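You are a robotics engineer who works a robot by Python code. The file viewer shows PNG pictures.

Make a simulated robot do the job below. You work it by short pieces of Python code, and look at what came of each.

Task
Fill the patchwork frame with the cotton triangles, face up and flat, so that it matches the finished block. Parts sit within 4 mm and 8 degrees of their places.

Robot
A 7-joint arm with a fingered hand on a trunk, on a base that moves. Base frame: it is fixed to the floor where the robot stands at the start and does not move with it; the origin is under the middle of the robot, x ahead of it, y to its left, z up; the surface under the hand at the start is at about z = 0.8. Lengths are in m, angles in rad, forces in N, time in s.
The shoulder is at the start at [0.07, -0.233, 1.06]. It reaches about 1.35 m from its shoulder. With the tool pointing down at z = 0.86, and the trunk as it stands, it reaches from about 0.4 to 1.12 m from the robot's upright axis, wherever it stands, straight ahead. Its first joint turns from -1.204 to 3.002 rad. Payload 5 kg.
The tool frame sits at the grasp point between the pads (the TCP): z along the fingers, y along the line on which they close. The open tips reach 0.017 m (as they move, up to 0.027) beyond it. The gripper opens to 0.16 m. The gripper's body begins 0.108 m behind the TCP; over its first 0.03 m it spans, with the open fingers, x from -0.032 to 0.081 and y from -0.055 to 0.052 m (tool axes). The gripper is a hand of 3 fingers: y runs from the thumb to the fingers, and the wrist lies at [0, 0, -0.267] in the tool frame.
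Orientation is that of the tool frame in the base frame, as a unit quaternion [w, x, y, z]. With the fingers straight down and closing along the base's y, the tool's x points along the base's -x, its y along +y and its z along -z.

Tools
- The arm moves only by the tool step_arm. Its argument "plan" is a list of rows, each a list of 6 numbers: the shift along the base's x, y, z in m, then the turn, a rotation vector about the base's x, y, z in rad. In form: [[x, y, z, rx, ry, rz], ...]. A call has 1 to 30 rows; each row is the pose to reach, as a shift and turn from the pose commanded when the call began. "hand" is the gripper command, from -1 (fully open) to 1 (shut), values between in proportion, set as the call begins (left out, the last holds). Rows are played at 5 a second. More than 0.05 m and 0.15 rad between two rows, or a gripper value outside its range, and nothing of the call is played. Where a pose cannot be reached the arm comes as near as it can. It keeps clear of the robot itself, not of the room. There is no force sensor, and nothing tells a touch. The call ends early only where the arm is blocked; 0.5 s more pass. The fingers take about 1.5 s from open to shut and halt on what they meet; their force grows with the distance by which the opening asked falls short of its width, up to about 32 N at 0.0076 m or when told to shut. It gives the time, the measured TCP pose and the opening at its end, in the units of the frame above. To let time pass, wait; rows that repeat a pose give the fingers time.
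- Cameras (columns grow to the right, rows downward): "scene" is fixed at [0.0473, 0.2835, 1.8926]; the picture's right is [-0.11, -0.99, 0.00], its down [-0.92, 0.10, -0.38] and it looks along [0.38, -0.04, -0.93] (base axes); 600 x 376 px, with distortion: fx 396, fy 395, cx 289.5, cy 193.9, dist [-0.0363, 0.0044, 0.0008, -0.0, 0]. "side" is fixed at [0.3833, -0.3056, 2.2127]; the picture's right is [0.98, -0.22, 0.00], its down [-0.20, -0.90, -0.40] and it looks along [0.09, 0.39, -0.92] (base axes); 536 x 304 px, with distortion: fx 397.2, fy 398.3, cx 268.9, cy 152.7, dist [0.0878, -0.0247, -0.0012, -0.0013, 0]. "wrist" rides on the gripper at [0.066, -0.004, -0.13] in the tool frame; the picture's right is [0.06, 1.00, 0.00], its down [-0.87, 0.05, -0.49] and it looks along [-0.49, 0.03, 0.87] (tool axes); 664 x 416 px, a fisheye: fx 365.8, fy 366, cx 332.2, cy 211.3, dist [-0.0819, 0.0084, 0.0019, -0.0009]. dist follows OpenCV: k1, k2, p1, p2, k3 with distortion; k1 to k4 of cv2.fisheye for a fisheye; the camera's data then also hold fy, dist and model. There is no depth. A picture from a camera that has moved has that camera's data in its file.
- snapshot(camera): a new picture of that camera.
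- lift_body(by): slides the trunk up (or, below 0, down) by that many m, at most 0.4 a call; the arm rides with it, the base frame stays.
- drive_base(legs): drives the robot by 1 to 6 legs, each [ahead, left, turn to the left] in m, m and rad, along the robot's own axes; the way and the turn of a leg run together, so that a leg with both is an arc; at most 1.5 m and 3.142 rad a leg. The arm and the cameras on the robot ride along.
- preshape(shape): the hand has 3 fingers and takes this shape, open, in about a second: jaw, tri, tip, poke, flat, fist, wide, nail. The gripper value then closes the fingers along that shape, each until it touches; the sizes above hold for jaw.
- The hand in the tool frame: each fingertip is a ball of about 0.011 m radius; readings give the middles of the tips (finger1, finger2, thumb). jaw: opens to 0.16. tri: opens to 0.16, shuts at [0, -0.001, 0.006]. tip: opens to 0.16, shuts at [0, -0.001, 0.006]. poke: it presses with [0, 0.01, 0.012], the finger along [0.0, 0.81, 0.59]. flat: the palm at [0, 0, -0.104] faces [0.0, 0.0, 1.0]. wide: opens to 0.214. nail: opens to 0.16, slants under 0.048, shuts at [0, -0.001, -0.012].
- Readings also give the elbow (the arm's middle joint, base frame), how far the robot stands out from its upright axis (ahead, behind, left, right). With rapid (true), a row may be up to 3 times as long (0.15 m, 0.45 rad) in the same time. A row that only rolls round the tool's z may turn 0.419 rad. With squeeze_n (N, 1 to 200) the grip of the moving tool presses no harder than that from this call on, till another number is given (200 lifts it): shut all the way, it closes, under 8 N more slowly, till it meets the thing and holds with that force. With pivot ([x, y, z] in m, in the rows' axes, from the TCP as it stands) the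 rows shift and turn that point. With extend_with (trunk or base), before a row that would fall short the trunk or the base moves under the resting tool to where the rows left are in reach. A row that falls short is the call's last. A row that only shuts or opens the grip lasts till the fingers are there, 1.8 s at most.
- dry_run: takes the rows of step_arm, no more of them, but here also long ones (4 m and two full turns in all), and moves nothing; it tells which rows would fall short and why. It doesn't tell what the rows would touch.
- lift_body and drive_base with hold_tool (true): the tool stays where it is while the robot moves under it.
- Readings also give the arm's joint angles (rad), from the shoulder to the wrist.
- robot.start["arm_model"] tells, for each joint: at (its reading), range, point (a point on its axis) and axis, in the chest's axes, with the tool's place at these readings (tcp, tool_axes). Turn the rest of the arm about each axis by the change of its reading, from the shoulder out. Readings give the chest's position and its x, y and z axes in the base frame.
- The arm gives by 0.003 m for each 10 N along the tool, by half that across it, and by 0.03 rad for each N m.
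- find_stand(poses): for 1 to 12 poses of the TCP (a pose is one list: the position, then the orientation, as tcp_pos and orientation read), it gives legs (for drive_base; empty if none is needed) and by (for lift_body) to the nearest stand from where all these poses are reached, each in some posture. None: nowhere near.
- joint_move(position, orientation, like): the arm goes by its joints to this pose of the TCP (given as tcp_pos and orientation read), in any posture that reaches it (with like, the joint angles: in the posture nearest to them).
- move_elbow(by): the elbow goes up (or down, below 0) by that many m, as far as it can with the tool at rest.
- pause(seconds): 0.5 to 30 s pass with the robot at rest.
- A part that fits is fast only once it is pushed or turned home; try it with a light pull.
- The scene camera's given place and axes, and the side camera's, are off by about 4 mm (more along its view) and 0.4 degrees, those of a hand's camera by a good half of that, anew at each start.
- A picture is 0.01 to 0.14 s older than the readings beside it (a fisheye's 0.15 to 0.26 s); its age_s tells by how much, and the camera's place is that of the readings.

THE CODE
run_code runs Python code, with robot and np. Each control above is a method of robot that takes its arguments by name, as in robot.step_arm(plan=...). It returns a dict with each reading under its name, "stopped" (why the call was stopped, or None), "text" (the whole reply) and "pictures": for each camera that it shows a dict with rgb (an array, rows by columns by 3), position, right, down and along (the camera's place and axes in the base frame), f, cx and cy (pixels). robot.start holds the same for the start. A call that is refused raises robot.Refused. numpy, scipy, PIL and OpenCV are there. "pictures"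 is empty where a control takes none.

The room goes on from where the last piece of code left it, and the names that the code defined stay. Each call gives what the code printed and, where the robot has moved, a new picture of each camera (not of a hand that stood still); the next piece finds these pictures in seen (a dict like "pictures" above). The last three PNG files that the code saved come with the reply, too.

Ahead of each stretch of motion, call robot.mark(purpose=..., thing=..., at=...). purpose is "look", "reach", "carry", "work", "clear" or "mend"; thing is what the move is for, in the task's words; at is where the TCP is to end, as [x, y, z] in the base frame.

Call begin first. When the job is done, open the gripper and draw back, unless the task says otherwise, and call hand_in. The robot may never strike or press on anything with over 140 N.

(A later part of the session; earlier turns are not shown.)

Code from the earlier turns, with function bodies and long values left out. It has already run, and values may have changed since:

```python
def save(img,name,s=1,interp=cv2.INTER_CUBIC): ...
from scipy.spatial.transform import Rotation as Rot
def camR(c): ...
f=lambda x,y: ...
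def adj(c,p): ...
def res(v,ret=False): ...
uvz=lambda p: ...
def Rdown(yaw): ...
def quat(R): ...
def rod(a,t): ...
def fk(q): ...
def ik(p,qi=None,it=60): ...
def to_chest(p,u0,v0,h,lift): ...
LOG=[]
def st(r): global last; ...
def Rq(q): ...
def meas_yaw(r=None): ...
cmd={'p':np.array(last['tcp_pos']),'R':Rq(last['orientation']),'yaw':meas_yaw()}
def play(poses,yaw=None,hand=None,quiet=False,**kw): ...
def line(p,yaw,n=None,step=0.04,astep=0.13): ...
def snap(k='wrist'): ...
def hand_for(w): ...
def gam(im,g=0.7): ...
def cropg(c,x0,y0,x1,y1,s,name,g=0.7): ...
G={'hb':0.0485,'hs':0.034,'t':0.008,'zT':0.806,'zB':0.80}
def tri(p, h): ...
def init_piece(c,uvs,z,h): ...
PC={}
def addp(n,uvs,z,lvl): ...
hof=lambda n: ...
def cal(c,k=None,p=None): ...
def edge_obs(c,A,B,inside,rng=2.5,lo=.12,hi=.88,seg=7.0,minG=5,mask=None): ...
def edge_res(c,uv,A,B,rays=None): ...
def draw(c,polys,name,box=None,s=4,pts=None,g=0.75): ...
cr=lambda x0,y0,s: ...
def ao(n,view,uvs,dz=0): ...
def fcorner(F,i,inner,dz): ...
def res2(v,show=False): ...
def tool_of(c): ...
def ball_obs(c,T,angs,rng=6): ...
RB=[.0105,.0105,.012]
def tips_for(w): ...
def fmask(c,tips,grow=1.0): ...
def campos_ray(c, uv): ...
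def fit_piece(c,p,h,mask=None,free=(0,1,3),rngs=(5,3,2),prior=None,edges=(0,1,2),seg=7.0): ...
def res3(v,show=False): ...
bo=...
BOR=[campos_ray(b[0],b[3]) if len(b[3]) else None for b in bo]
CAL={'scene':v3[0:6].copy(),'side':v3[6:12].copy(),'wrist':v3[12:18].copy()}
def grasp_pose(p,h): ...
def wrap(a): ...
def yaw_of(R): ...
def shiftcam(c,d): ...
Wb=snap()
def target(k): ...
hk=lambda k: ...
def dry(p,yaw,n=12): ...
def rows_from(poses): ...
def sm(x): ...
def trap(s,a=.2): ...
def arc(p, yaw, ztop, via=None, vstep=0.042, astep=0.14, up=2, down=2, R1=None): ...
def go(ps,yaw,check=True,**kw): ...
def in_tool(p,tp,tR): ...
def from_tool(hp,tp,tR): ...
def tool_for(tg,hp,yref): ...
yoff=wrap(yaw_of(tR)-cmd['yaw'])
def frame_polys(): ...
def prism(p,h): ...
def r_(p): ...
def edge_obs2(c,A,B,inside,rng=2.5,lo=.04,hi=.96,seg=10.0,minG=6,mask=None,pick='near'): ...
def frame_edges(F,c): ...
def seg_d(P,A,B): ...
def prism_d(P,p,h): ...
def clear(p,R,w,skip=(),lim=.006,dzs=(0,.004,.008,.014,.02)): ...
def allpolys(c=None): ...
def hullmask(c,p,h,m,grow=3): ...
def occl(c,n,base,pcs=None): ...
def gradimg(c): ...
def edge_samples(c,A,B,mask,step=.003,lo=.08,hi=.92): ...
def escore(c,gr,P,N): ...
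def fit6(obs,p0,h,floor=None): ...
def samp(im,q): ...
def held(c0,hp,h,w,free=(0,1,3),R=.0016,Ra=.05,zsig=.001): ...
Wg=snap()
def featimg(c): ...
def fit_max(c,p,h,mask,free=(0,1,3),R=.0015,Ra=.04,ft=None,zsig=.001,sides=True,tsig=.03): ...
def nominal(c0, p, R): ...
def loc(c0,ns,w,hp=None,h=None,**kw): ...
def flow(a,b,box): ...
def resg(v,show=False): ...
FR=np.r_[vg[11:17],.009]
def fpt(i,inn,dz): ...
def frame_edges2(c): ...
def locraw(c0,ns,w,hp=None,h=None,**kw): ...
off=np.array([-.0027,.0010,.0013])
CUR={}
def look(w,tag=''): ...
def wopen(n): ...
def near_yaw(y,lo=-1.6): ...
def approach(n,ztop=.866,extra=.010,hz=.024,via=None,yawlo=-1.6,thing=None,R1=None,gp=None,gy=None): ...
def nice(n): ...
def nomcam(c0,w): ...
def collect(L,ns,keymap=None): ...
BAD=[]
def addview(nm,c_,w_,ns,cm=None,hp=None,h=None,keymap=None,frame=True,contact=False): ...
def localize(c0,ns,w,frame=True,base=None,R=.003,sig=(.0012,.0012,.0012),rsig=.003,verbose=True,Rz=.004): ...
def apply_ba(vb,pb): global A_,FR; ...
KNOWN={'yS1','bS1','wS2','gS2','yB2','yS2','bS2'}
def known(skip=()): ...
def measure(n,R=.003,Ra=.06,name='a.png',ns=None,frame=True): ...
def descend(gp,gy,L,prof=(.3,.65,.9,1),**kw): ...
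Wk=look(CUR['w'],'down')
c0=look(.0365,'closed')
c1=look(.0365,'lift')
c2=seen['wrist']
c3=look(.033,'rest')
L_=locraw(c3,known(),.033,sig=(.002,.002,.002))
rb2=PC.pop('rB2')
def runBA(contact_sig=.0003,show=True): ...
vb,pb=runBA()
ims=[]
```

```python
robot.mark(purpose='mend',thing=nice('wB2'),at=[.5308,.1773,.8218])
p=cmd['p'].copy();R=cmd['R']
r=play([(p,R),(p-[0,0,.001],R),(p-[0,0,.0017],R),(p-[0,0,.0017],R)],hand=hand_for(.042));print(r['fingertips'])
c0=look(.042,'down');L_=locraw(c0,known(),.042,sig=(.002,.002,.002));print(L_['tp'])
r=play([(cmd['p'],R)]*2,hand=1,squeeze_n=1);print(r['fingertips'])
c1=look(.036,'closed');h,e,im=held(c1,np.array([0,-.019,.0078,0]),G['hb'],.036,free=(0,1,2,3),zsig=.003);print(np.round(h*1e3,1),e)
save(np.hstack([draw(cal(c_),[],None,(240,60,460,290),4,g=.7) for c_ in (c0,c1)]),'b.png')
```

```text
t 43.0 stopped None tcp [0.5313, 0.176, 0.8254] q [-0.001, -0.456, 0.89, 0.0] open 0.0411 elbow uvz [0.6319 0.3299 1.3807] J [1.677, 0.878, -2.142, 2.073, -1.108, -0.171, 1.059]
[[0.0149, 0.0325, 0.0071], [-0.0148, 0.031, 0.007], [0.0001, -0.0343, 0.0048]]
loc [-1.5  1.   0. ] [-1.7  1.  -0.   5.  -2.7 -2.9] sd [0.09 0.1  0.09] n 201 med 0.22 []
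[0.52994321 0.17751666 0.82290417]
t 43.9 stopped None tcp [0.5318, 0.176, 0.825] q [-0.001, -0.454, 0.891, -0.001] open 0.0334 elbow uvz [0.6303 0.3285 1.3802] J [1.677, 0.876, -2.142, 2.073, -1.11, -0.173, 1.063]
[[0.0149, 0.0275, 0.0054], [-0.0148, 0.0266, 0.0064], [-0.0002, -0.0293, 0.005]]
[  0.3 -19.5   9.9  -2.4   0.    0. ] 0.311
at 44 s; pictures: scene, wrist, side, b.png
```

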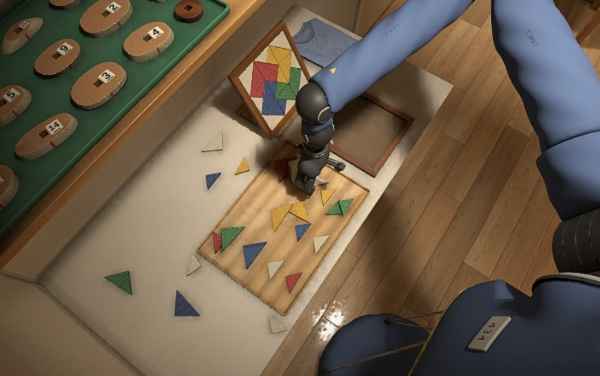

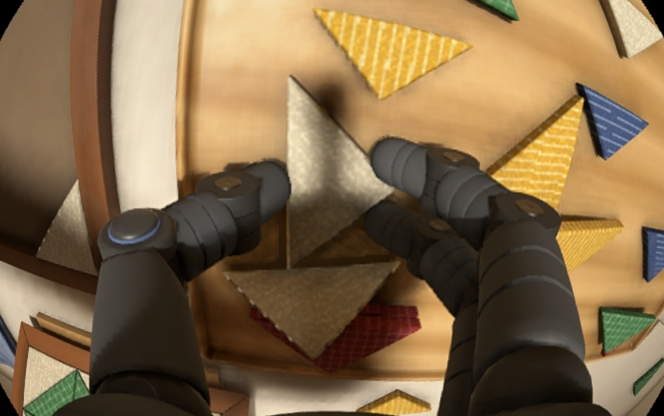

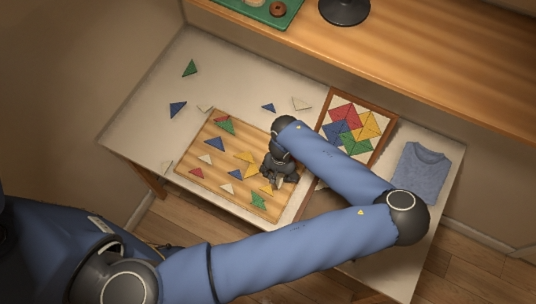

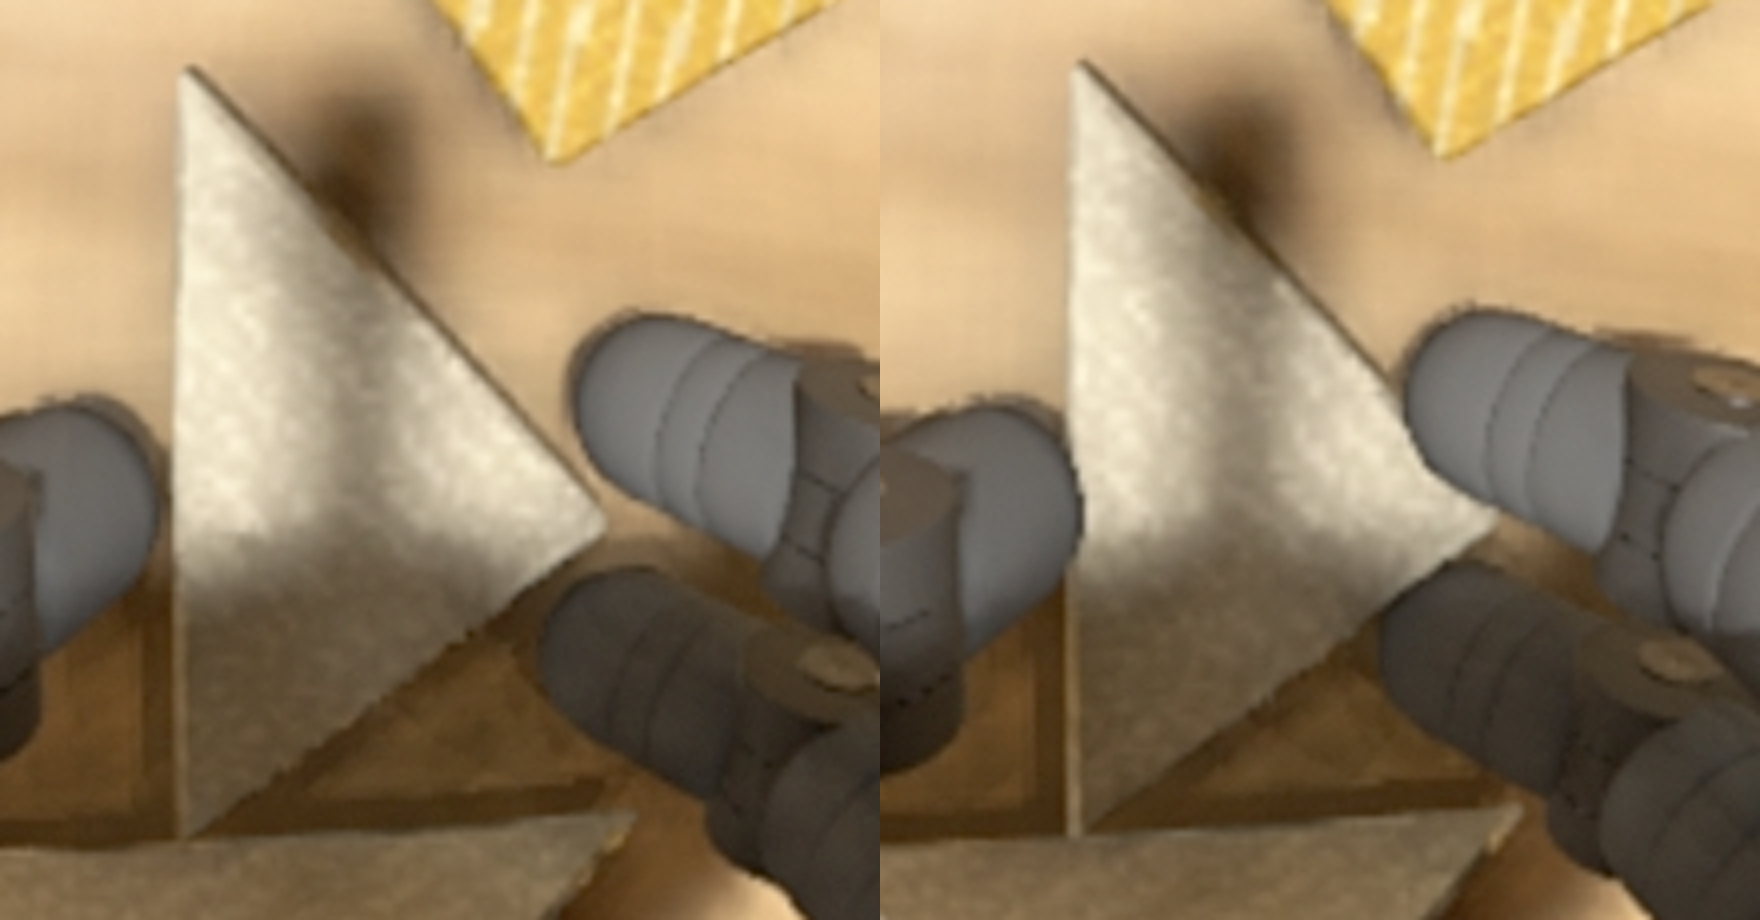

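```python
robot.mark(purpose='carry',thing=nice('wB2'),at=[.5308,.1773,.829])
p=cmd['p'].copy()
r=play([(p+[0,0,z],R) for z in (.003,.006,.0075,.0075)]);print(r['fingertips']);ca=look(.034,'lift')
r=st(robot.pause(seconds=1.5));print(r['fingertips']);cb=look(.034,'lift')
for c_ in (c1,ca,cb):
    L_=locraw(c_,known(),.034,sig=(.002,.002,.002),verbose=False)
    h,e,im=held(c_,np.array([0,-.0193,.010,0]),G['hb'],.034,free=(0,1,2,3),zsig=.005);print(np.round(L_['tp'],4),np.round(h*1e3,1),e)
save(np.hstack([draw(cal(c_),[],None,(260,60,420,290),4,g=.7) for c_ in (c1,ca,cb)]),'c.png')
```

```text
t 44.9 stopped None tcp [0.5315, 0.1752, 0.8311] q [-0.001, -0.454, 0.891, 0.0] open 0.033 elbow uvz [0.6319 0.3289 1.3834] J [1.686, 0.883, -2.136, 2.082, -1.121, -0.166, 1.066]
[[0.0153, 0.0278, 0.0069], [-0.0152, 0.0267, 0.0068], [-0.0002, -0.0293, 0.005]]
t 46.4 stopped None tcp [0.5316, 0.1754, 0.831] q [-0.001, -0.454, 0.891, 0.0] open 0.033 elbow uvz [0.6319 0.3289 1.3834] J [1.686, 0.883, -2.136, 2.082, -1.121, -0.164, 1.066]
[[0.0153, 0.0278, 0.0069], [-0.0152, 0.0267, 0.0068], [-0.0002, -0.0293, 0.005]]
[0.5309 0.1775 0.8233] [  0.3 -19.5  10.   -2.1   0.    0. ] 0.314
[0.5316 0.1777 0.829 ] [  0.2 -19.4   9.7   1.4   0.    0. ] 0.285
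[0.5308 0.1769 0.8299] [  0.3 -19.4   9.8   0.8   0.    0. ] 0.283
at 46 s; pictures: scene, wrist, side, c.png
```

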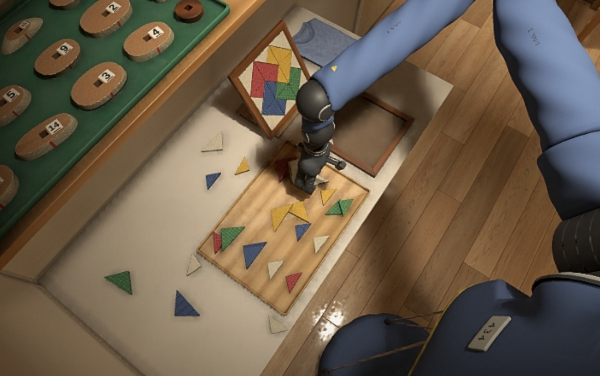

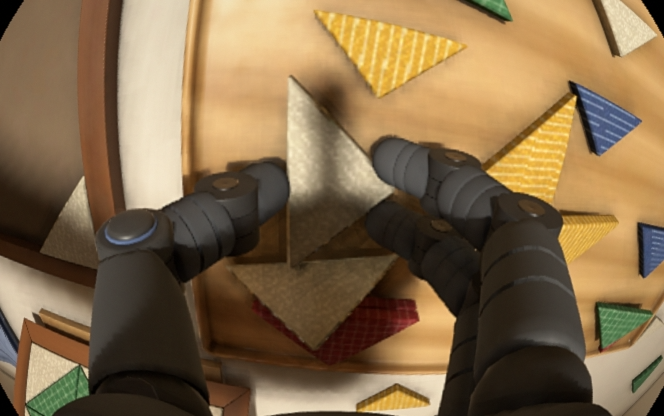

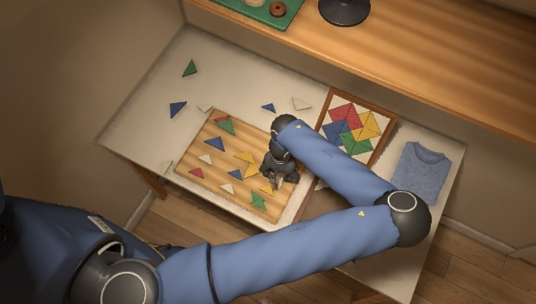

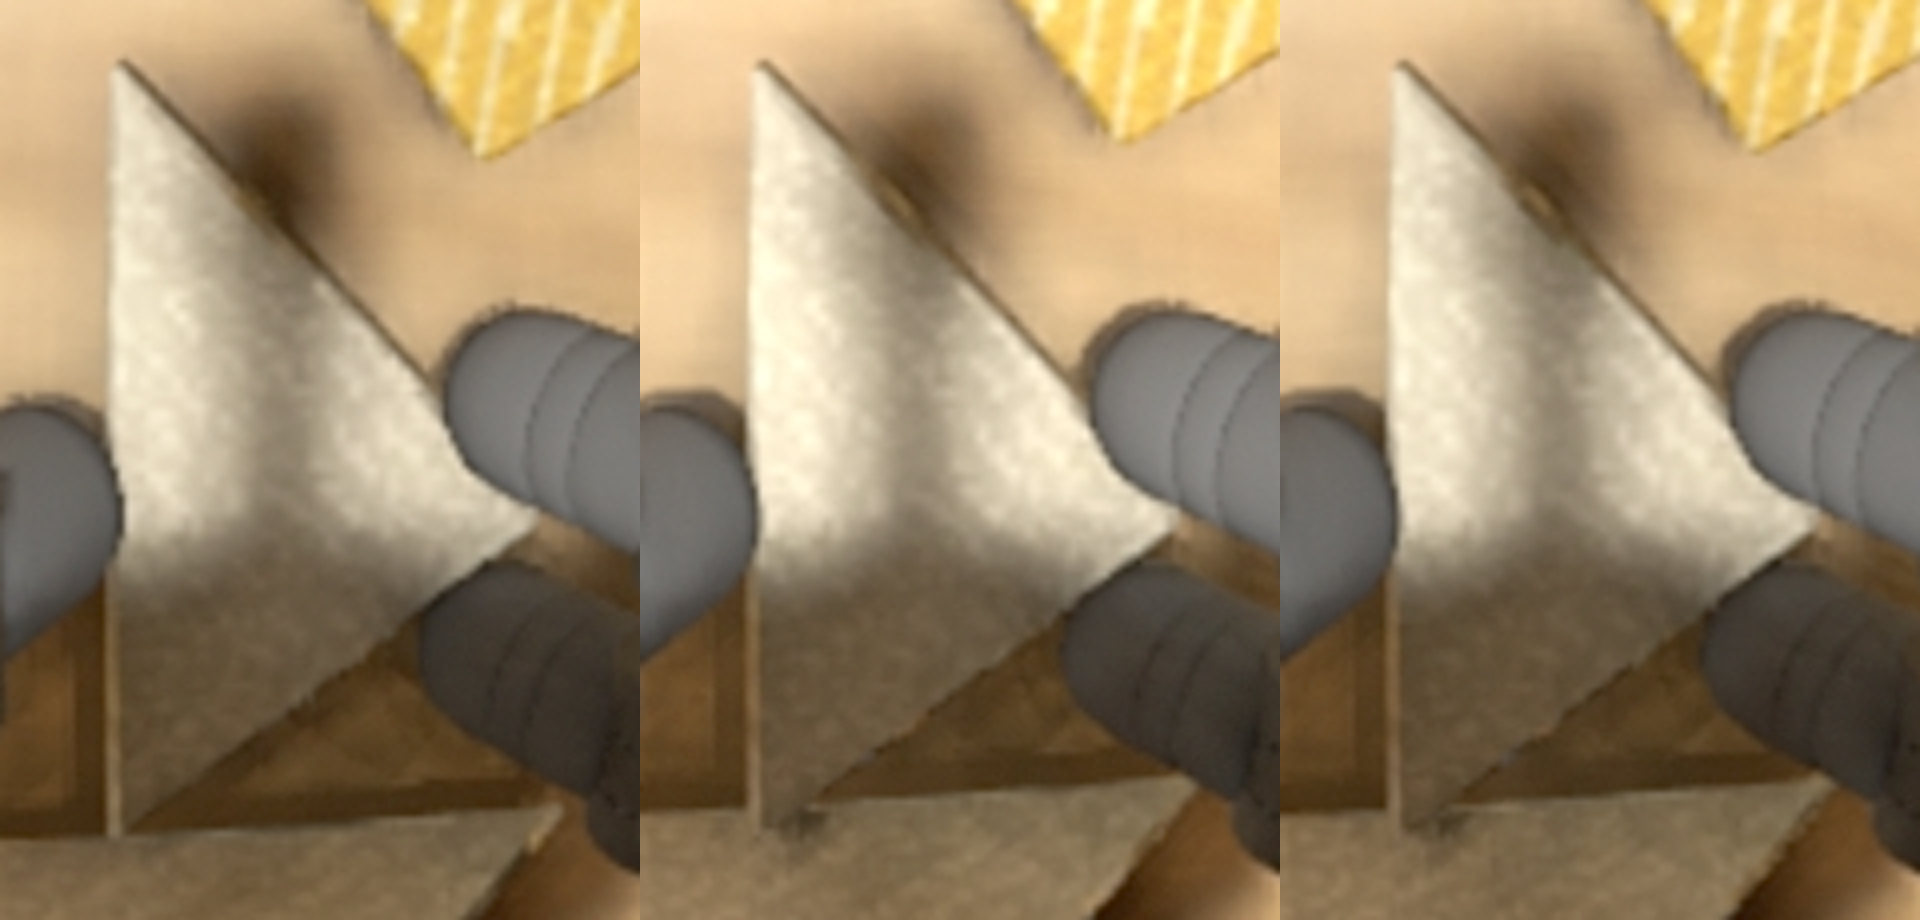

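```python
off=np.array([-.0028,.0011,.0008]);ZREL=.8330
def rest(w,tag,t=.5):
    r=robot.pause(seconds=t);LOG.append(r);globals()['last']=r;return look(w,tag)
def carry(k,ztop=.850,hz=.007,via=None,yaw=None,hp=None,up=2,R1=None):
    n=CUR['n'];CUR['k']=k;hp=CUR['hp'] if hp is None else hp;tg=target(k);yref=near_yaw(tg[3]-np.pi/2) if yaw is None else yaw
    tpos,ty=tool_for(tg,hp,yref);tpos[2]=ZREL+hz
    robot.mark(purpose='carry',thing=nice(n),at=[tpos[0],tpos[1],ZREL])
    ps=arc(tpos-off,ty-yoff,ztop,via=via,up=up);r=go(ps,ty-yoff)
    PC[n]['p'][2]=2.0;PC[n]['lvl']=None;KNOWN.discard(n)
    if r['opening']<wopen(n)-.008: print('LOST');return
    CUR['wh']=r['opening'];CUR['pic']=rest(r['opening'],'over');return align()
def align(name='a.png',refit=True):
    n,k,w=CUR['n'],CUR['k'],CUR['wh'];c=CUR['pic'];h=hof(n);tg=target(k)
    if refit:
        hz_,e,im=held(c,CUR['hp'][:4],h,w,free=(0,1,2,3),zsig=.003);hp,e2,im=held(c,CUR['hp'][:4],h,w);print('held',np.round(hp[:4]*1e3,1),e2,'z free',np.round(hz_[:4]*1e3,1),e,'apex x',round((hp[0]+hp[3]*h)*1e3,1))
        CUR['hp']=hp[:4]
    hp=CUR['hp'];L=loc(c,known((n,)),w,hp,h);CUR['L']=L;pw=from_tool(hp,L['tp'],L['tR']);CUR['pw']=pw;err=pw-tg;err[3]=wrap(err[3]);CUR['err']=err
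    print('err xy',np.round(err[:2]*1e3,2),'yaw',round(err[3]*1e3,1),'tp',np.round(L['tp'],4))
    if name: return draw(L,frame_polys()+[tri(v_['p'],hof(m)) for m,v_ in PC.items() if v_.get('in')]+[tri(pw,h)],name,(130,0,550,340),4)
CUR['hp']=np.array([.0003,-.0194,.0098,0.001])
carry('wNL');
```

```text
t 48.9 stopped None tcp [0.5825, -0.0074, 0.8389] q [0.0, 0.731, -0.683, -0.001] open 0.0325 elbow uvz [0.7509 0.1308 1.3715] J [1.695, 1.293, -2.152, 2.199, -1.168, -0.241, 0.075]
held [ -0.  -19.2   9.8  -1.8] 0.329 z free [  0.6 -19.3   8.5   1.5] 0.335 apex x -0.1
loc [ 1.  0. -2.] [ 1.2 -0.4 -1.1  2.   3.8 -5.3] sd [0.19 0.23 0.29] n 95 med 0.09 []
err xy [ 1.02 -0.13] yaw -8.1 tp [ 0.5818 -0.009   0.8389]
at 49 s; pictures: scene, wrist, side, a.png
```

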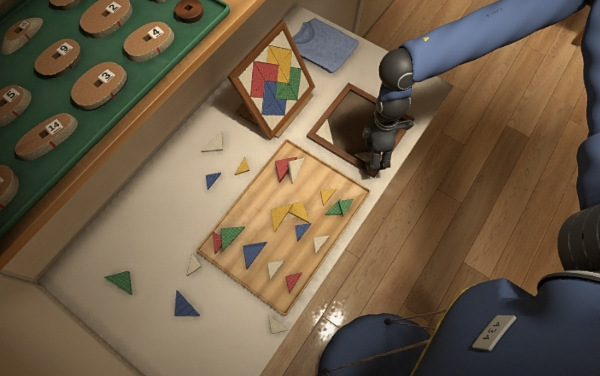

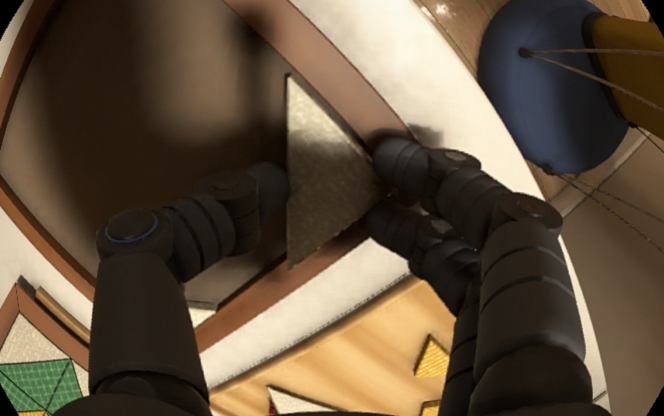

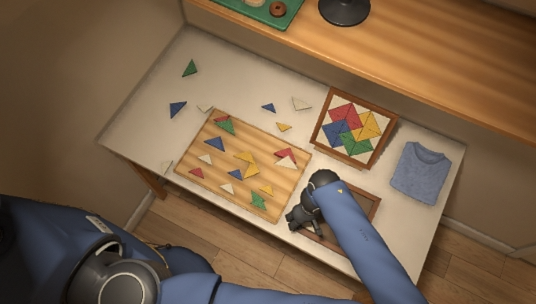

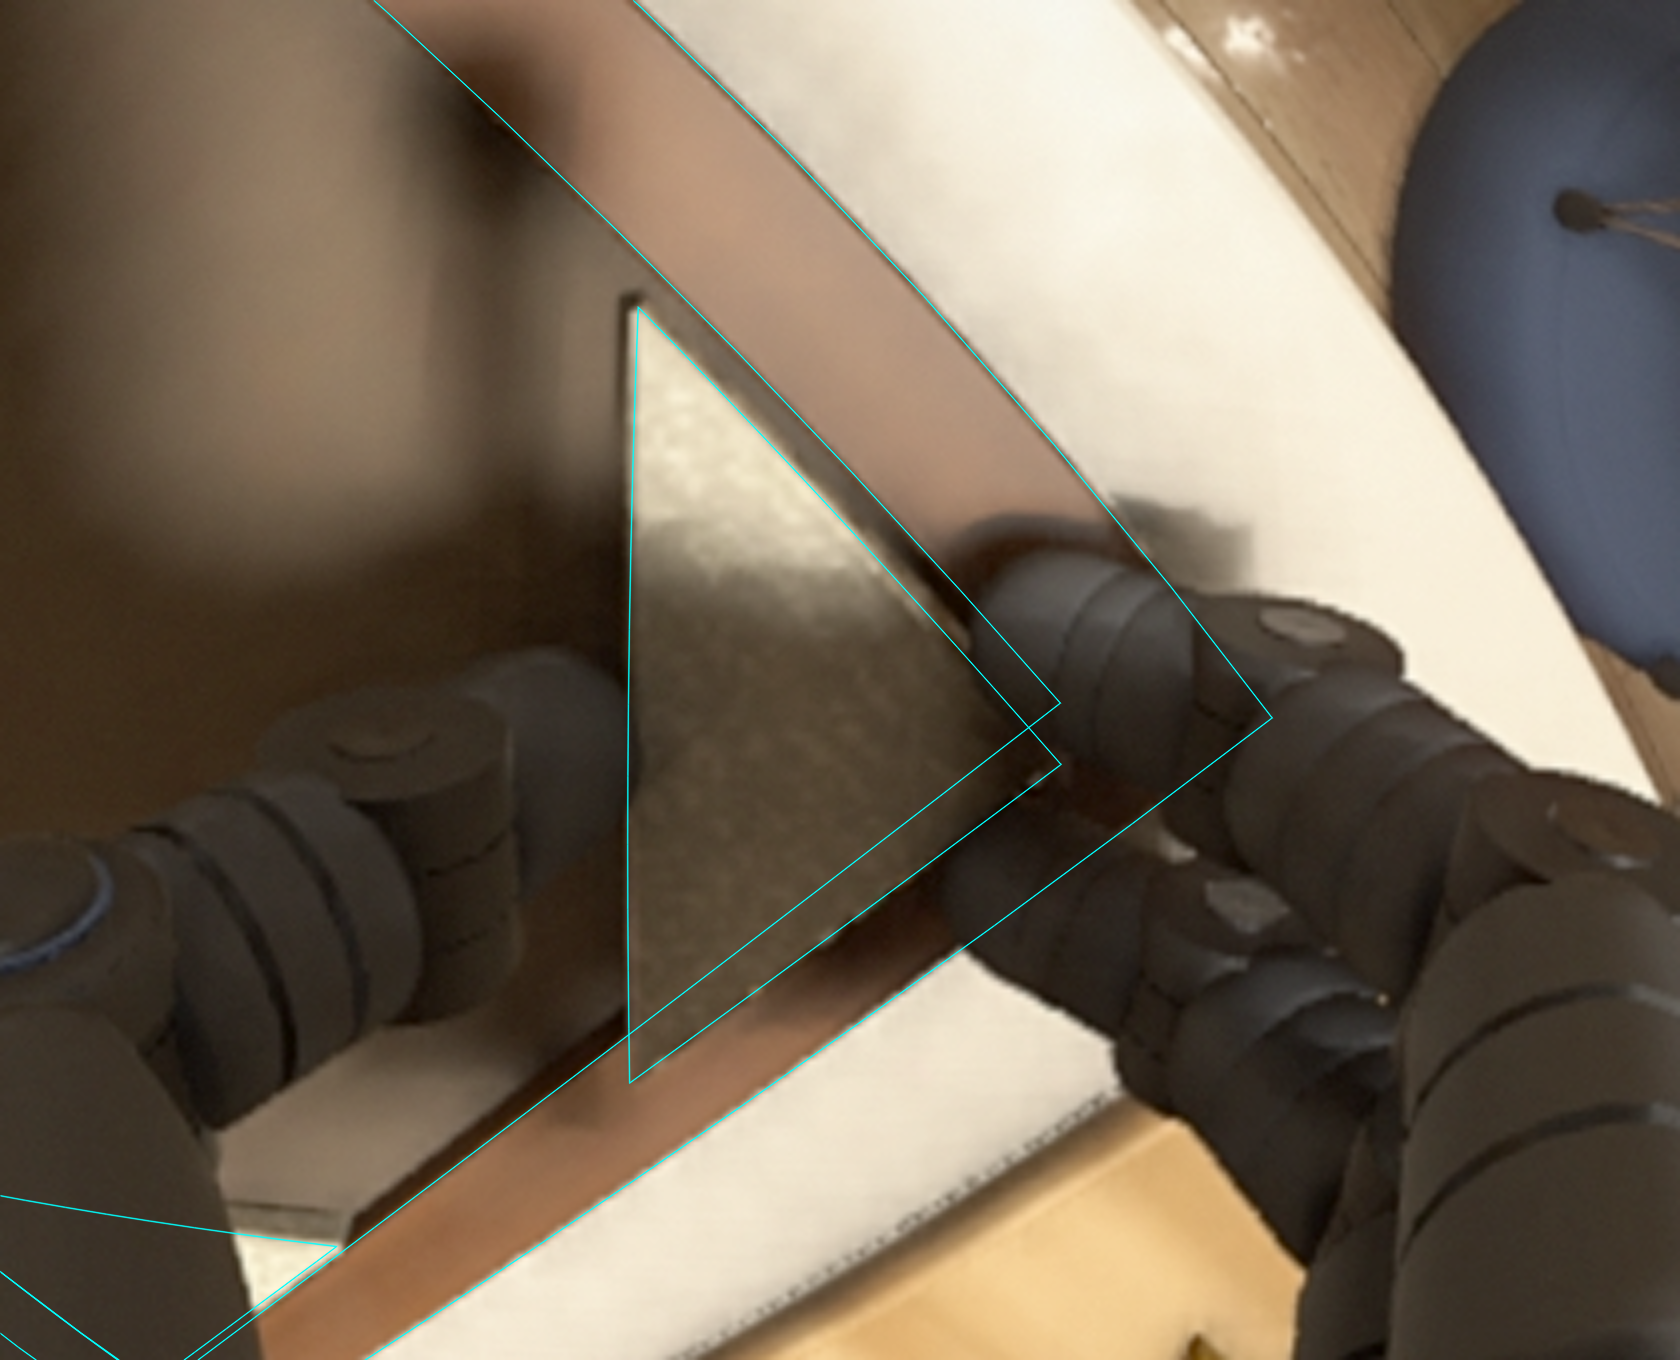

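```python
def lower(prof=(.55,.9,1),zrel=None,gain=1.0):
    n,k=CUR['n'],CUR['k'];L=CUR['L'];tg=target(k)+CUR.get('bias',0);tpos,ty=tool_for(tg,CUR['hp'],cmd['yaw']);tpos[2]=zrel or ZREL
    d=(tpos-L['tp'])*gain;dy=wrap(ty-yaw_of(L['tR']));p0=cmd['p'].copy();y0=cmd['yaw']
    robot.mark(purpose='carry',thing=nice(n),at=tpos.tolist())
    ps=[(p0+d*np.array([min(1,s*1.7)]*2+[s]),Rdown(y0+dy*min(1,s*1.7))) for s in prof];play(ps,y0+dy)
    CUR['pic']=rest(CUR['wh'],'low');align(None,refit=False)
    e=CUR['err']-CUR.get('bias',0);h=hof(n);X=tri(CUR['pw'],h)[:,:2]-tri(tg,h)[:,:2];CUR['worst']=np.linalg.norm(X,axis=1).max();print('worst corner mm',round(CUR['worst']*1e3,2));return CUR['worst']
def release(name='a.png',extra=.010):
    n,k=CUR['n'],CUR['k'];h=hof(n);w=CUR['wh']+extra
    robot.mark(purpose='clear',thing=nice(n),at=CUR['L']['tp'].tolist())
    r=play([(cmd['p'],cmd['R'])],hand=hand_for(w));CUR['w']=w;c=look(w,'released');CUR['pic']=c;CUR.pop('bias',None)
    PC[n]={'p':np.r_[CUR['pw'][:2],G['zF'],CUR['pw'][3],0,0],'lvl':None,'in':k};return check(name)
def check(name='a.png'):
    n,k=CUR['n'],CUR['k'];h=hof(n);tg=target(k);L=loc(CUR['pic'],known((n,)),CUR['w']);ft=featimg(L)
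    p,e,cn=fit_max(L,PC[n]['p'],h,L['base'],R=.0016,sides=False,ft=ft);pz,ez,_=fit_max(L,p,h,L['base'],R=.0008,Ra=.01,free=(0,1,2,3),sides=False,zsig=.004,ft=ft)
    d=p-tg;s=p-CUR['pw'];tR=L['tR'];print('placed',k,'err',np.round(d[:2]*1e3,2),round(wrap(d[3])*1e3,1),'slide in tool axes',np.round((tR.T@np.r_[s[:2],0])[:2]*1e3,2),round(wrap(s[3])*1e3,1),'z by size',round((pz[2]-p[2])*1e3,1),round(e,3),round(ez,3));PC[n]['p']=p;CUR['Lr']=L
    if name: return draw(L,[tri(p,h)],name,(190,20,490,320),4)
if lower()<.0009: release()
```

```text
t 50.1 stopped None tcp [0.5795, -0.0069, 0.8359] q [0.002, 0.734, -0.679, -0.001] open 0.0325 elbow uvz [0.7511 0.1367 1.3701] J [1.684, 1.288, -2.154, 2.196, -1.159, -0.246, 0.066]
loc [ 0.  1. -2.] [ 0.7  0.2 -0.4  1.3  5.7 -3.7] sd [0.2  0.24 0.31] n 80 med 0.08 []
err xy [-0.56  0.62] yaw 1.6 tp [ 0.5802 -0.0084  0.8337]
worst corner mm 0.89
t 51.5 stopped None tcp [0.5795, -0.0069, 0.836] q [0.002, 0.734, -0.679, -0.001] open 0.0414 elbow uvz [0.7511 0.1367 1.3701] J [1.684, 1.288, -2.154, 2.196, -1.157, -0.246, 0.066]
loc [ 0.5  0.5 -1. ] [ 0.8  0.3 -0.3  1.5  5.8 -3.5] sd [0.19 0.24 0.3 ] n 81 med 0.09 []
placed wNL err [ 1.13 -0.09] -14.5 slide in tool axes [ 0.84 -1.64] -16.2 z by size 2.1 0.399 0.413
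at 52 s; pictures: scene, wrist, side, a.png
```

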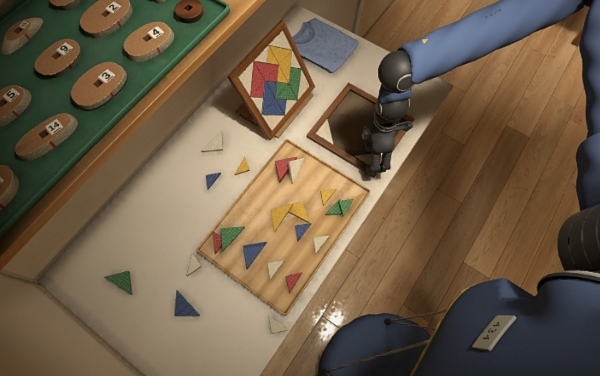

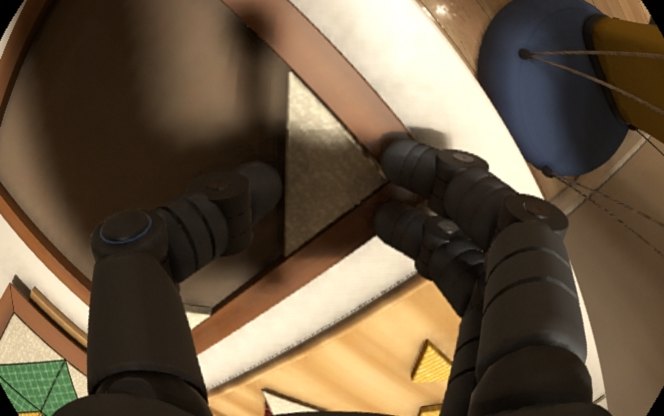

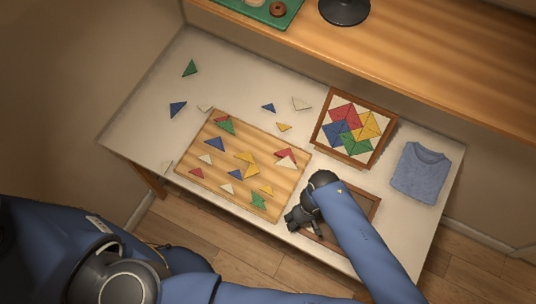

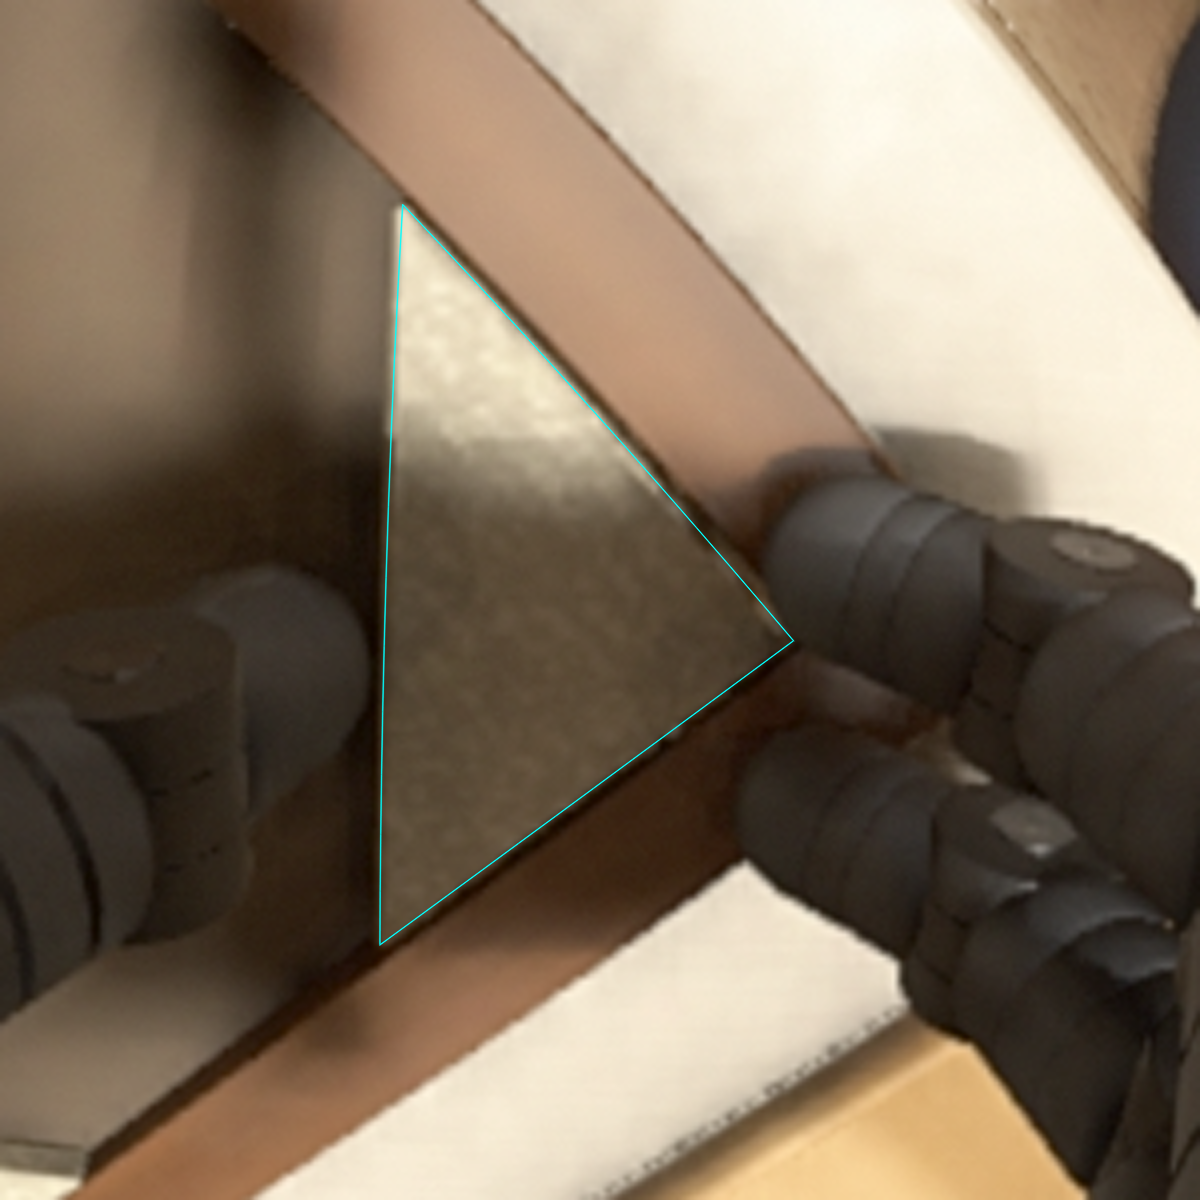

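```python
PC['wB3']['p']=np.array([0.5695,0.2153,0.8195,1.1908,-0.1682,-0.6106])
ap=tri(PC['wB3']['p'],G['hb'])[0];th=np.radians(60);a_=np.array([np.cos(th),np.sin(th),0]);w=.050
gp=np.r_[ap[:2],0]+a_*(.007-w/2-.0105);gp[2]=.8465;gy=th-np.pi/2
print(clear(gp,Rdown(gy),w,lim=.008))
robot.mark(purpose='mend',thing='big white cotton triangle leaning on the red stack',at=gp.tolist())
r=go(arc(gp+[0,0,.025]-off,gy-yoff,.875,up=2),gy-yoff,hand=hand_for(w));CUR=dict(n='wB3',w=w)
c=rest(w,'hover');L=loc(c,known(),w,sig=(.002,.002,.002));CUR['L']=L
draw(L,allpolys(L),'a.png',s=3);
```

```text
{(0, 'rB1'): 5.0, (0, 'wB3'): 3.2, (1, 'rB1'): 5.0, (1, 'wB3'): -0.9}
t 56.7 stopped None tcp [0.5686, 0.2279, 0.8716] q [0.0, 0.259, 0.966, -0.001] open 0.0487 elbow uvz [0.6233 0.3355 1.376 ] J [1.614, 0.866, -1.943, 1.958, -1.248, -0.103, 2.464]
loc [0.  0.5 1. ] [-0.5 -0.   0.6  0.6 -0.2  3.9] sd [0.29 0.16 0.12] n 128 med 0.29 []
at 57 s; pictures: scene, wrist, side, a.png
```

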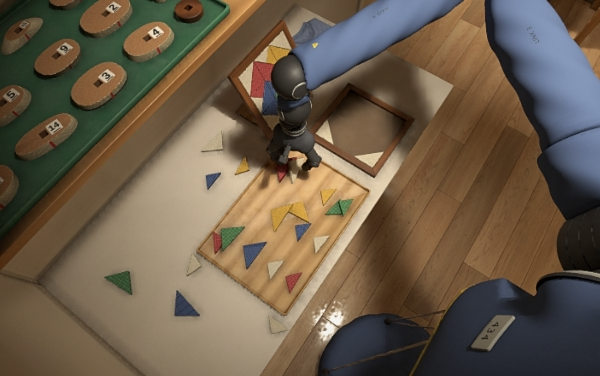

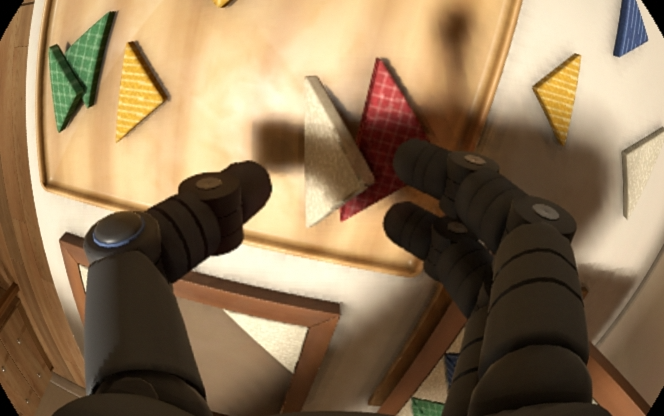

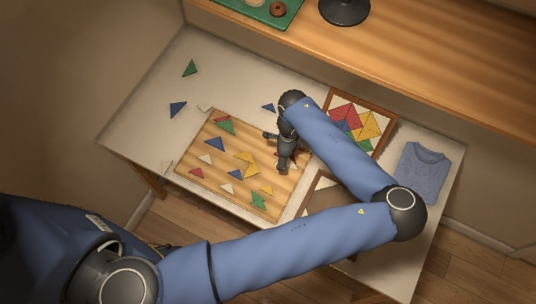

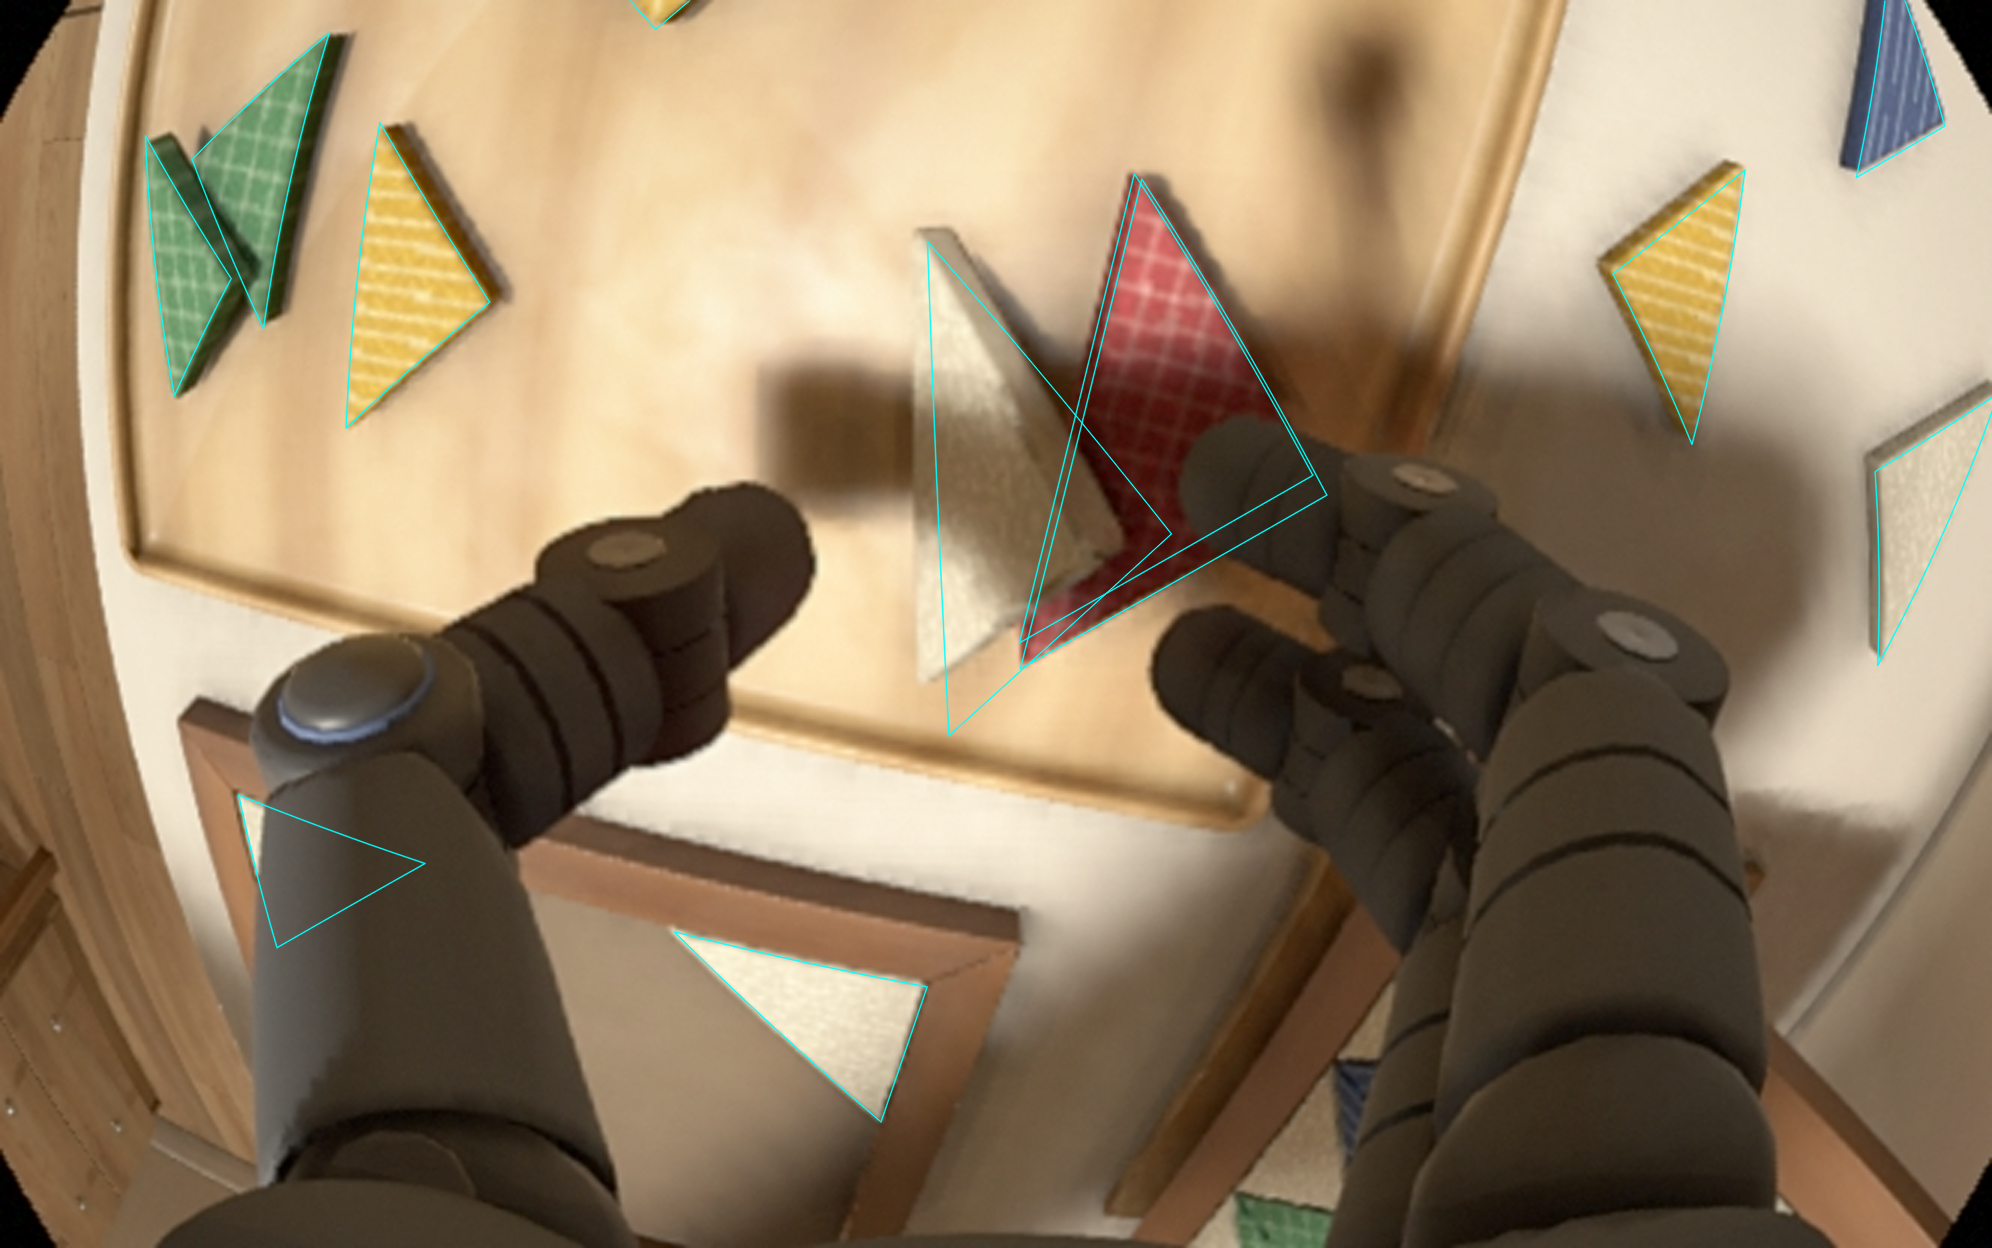

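```python
cropg(c,290,60,400,240,8,'a.png',.6)
```

```text
at 57 s; pictures: a.png
```

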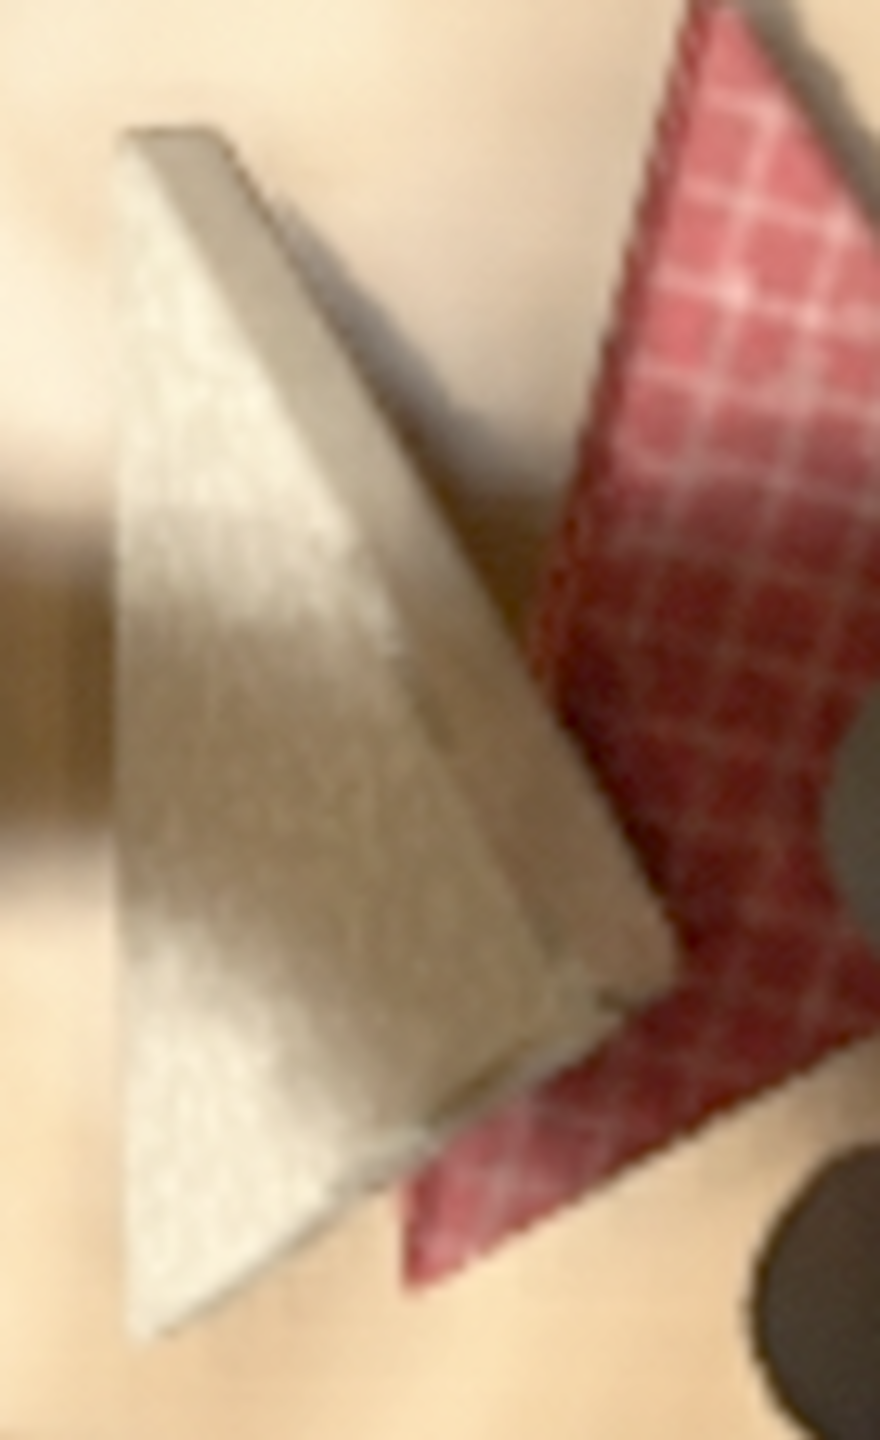

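```python
k8=cr(290,60,8)
ob_=[(L,1,0,k8(118,130)),(L,1,1,k8(216,128)),(L,0,0,k8(573,1012)),(L,0,1,k8(688,978)),(L,2,0,k8(132,1350))]
PC['wB3']['p']=fit6(ob_,[.566,.217,.812,1.05,0,-.8],G['hb'],.8043)
print(np.round(tri(PC['rB1']['p'],G['hb']),4))
```

```text
[ 0.566   0.2115  0.8105  1.0998 -0.     -0.8959] [-2.   0.5  2.8 -1.8 -0.2  0.7  0.5 -0.9 -0.3  0.8 -0.3]
[[[0.5796, 0.2382, 0.8479], [0.5233, 0.2332, 0.8105], [0.6087, 0.1897, 0.8105]], [[0.5832, 0.2452, 0.8416], [0.5269, 0.2402, 0.8042], [0.6123, 0.1968, 0.8042]]]
[[0.5979 0.2816 0.8245]
 [0.5307 0.2733 0.8245]
 [0.6062 0.2144 0.8245]]
at 57 s; pictures: none, as the robot has not moved
```

```python
ap=tri(PC['wB3']['p'],G['hb'])[0];th=1.0998;a_=np.array([np.cos(th),np.sin(th),0]);w=.049
gp=np.r_[ap[:2],0]+a_*(.006-w/2-.0105);gp[2]=.8455;gy=th-np.pi/2
print(gp,L['tp'],clear(gp+[0,0,.018],Rdown(gy),w,lim=.008,dzs=(0,)))
robot.mark(purpose='mend',thing='big white cotton triangle leaning on the red stack',at=gp.tolist())
d=gp-L['tp'];p0=cmd['p'].copy();yw=cmd['yaw']+wrap(gy-yaw_of(L['tR']))
play([(p0+d*np.array([sx,sx,sz]),Rdown(cmd['yaw']+(yw-cmd['yaw'])*sx)) for sx,sz in ((.6,.08),(1,.22),(1,.42),(1,.6),(1,.78),(1,.92),(1,1))],yw)
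c=rest(w,'rock');L=loc(c,known(),w,sig=(.002,.002,.002));print(L['tp']);cropg(c,220,40,460,300,5,'a.png',.65)
```

```text
[0.56644491 0.21230903 0.8455    ] [0.56706588 0.22794951 0.87209254] {(0, 'wB3'): 7.8, (1, 'wB3'): 7.8}
t 59.0 stopped None tcp [0.5678, 0.2121, 0.8466] q [0.002, 0.236, 0.972, -0.001] open 0.0487 elbow uvz [0.6306 0.3307 1.3625] J [1.585, 0.88, -1.963, 1.963, -1.218, -0.145, 2.402]
loc [0.5 0.5 1. ] [-0.6  0.1  0.6  0.9 -6.2  4.8] sd [0.23 0.15 0.1 ] n 129 med 0.3 []
[0.5663649  0.21237542 0.84551723]
at 60 s; pictures: scene, wrist, side, a.png
```

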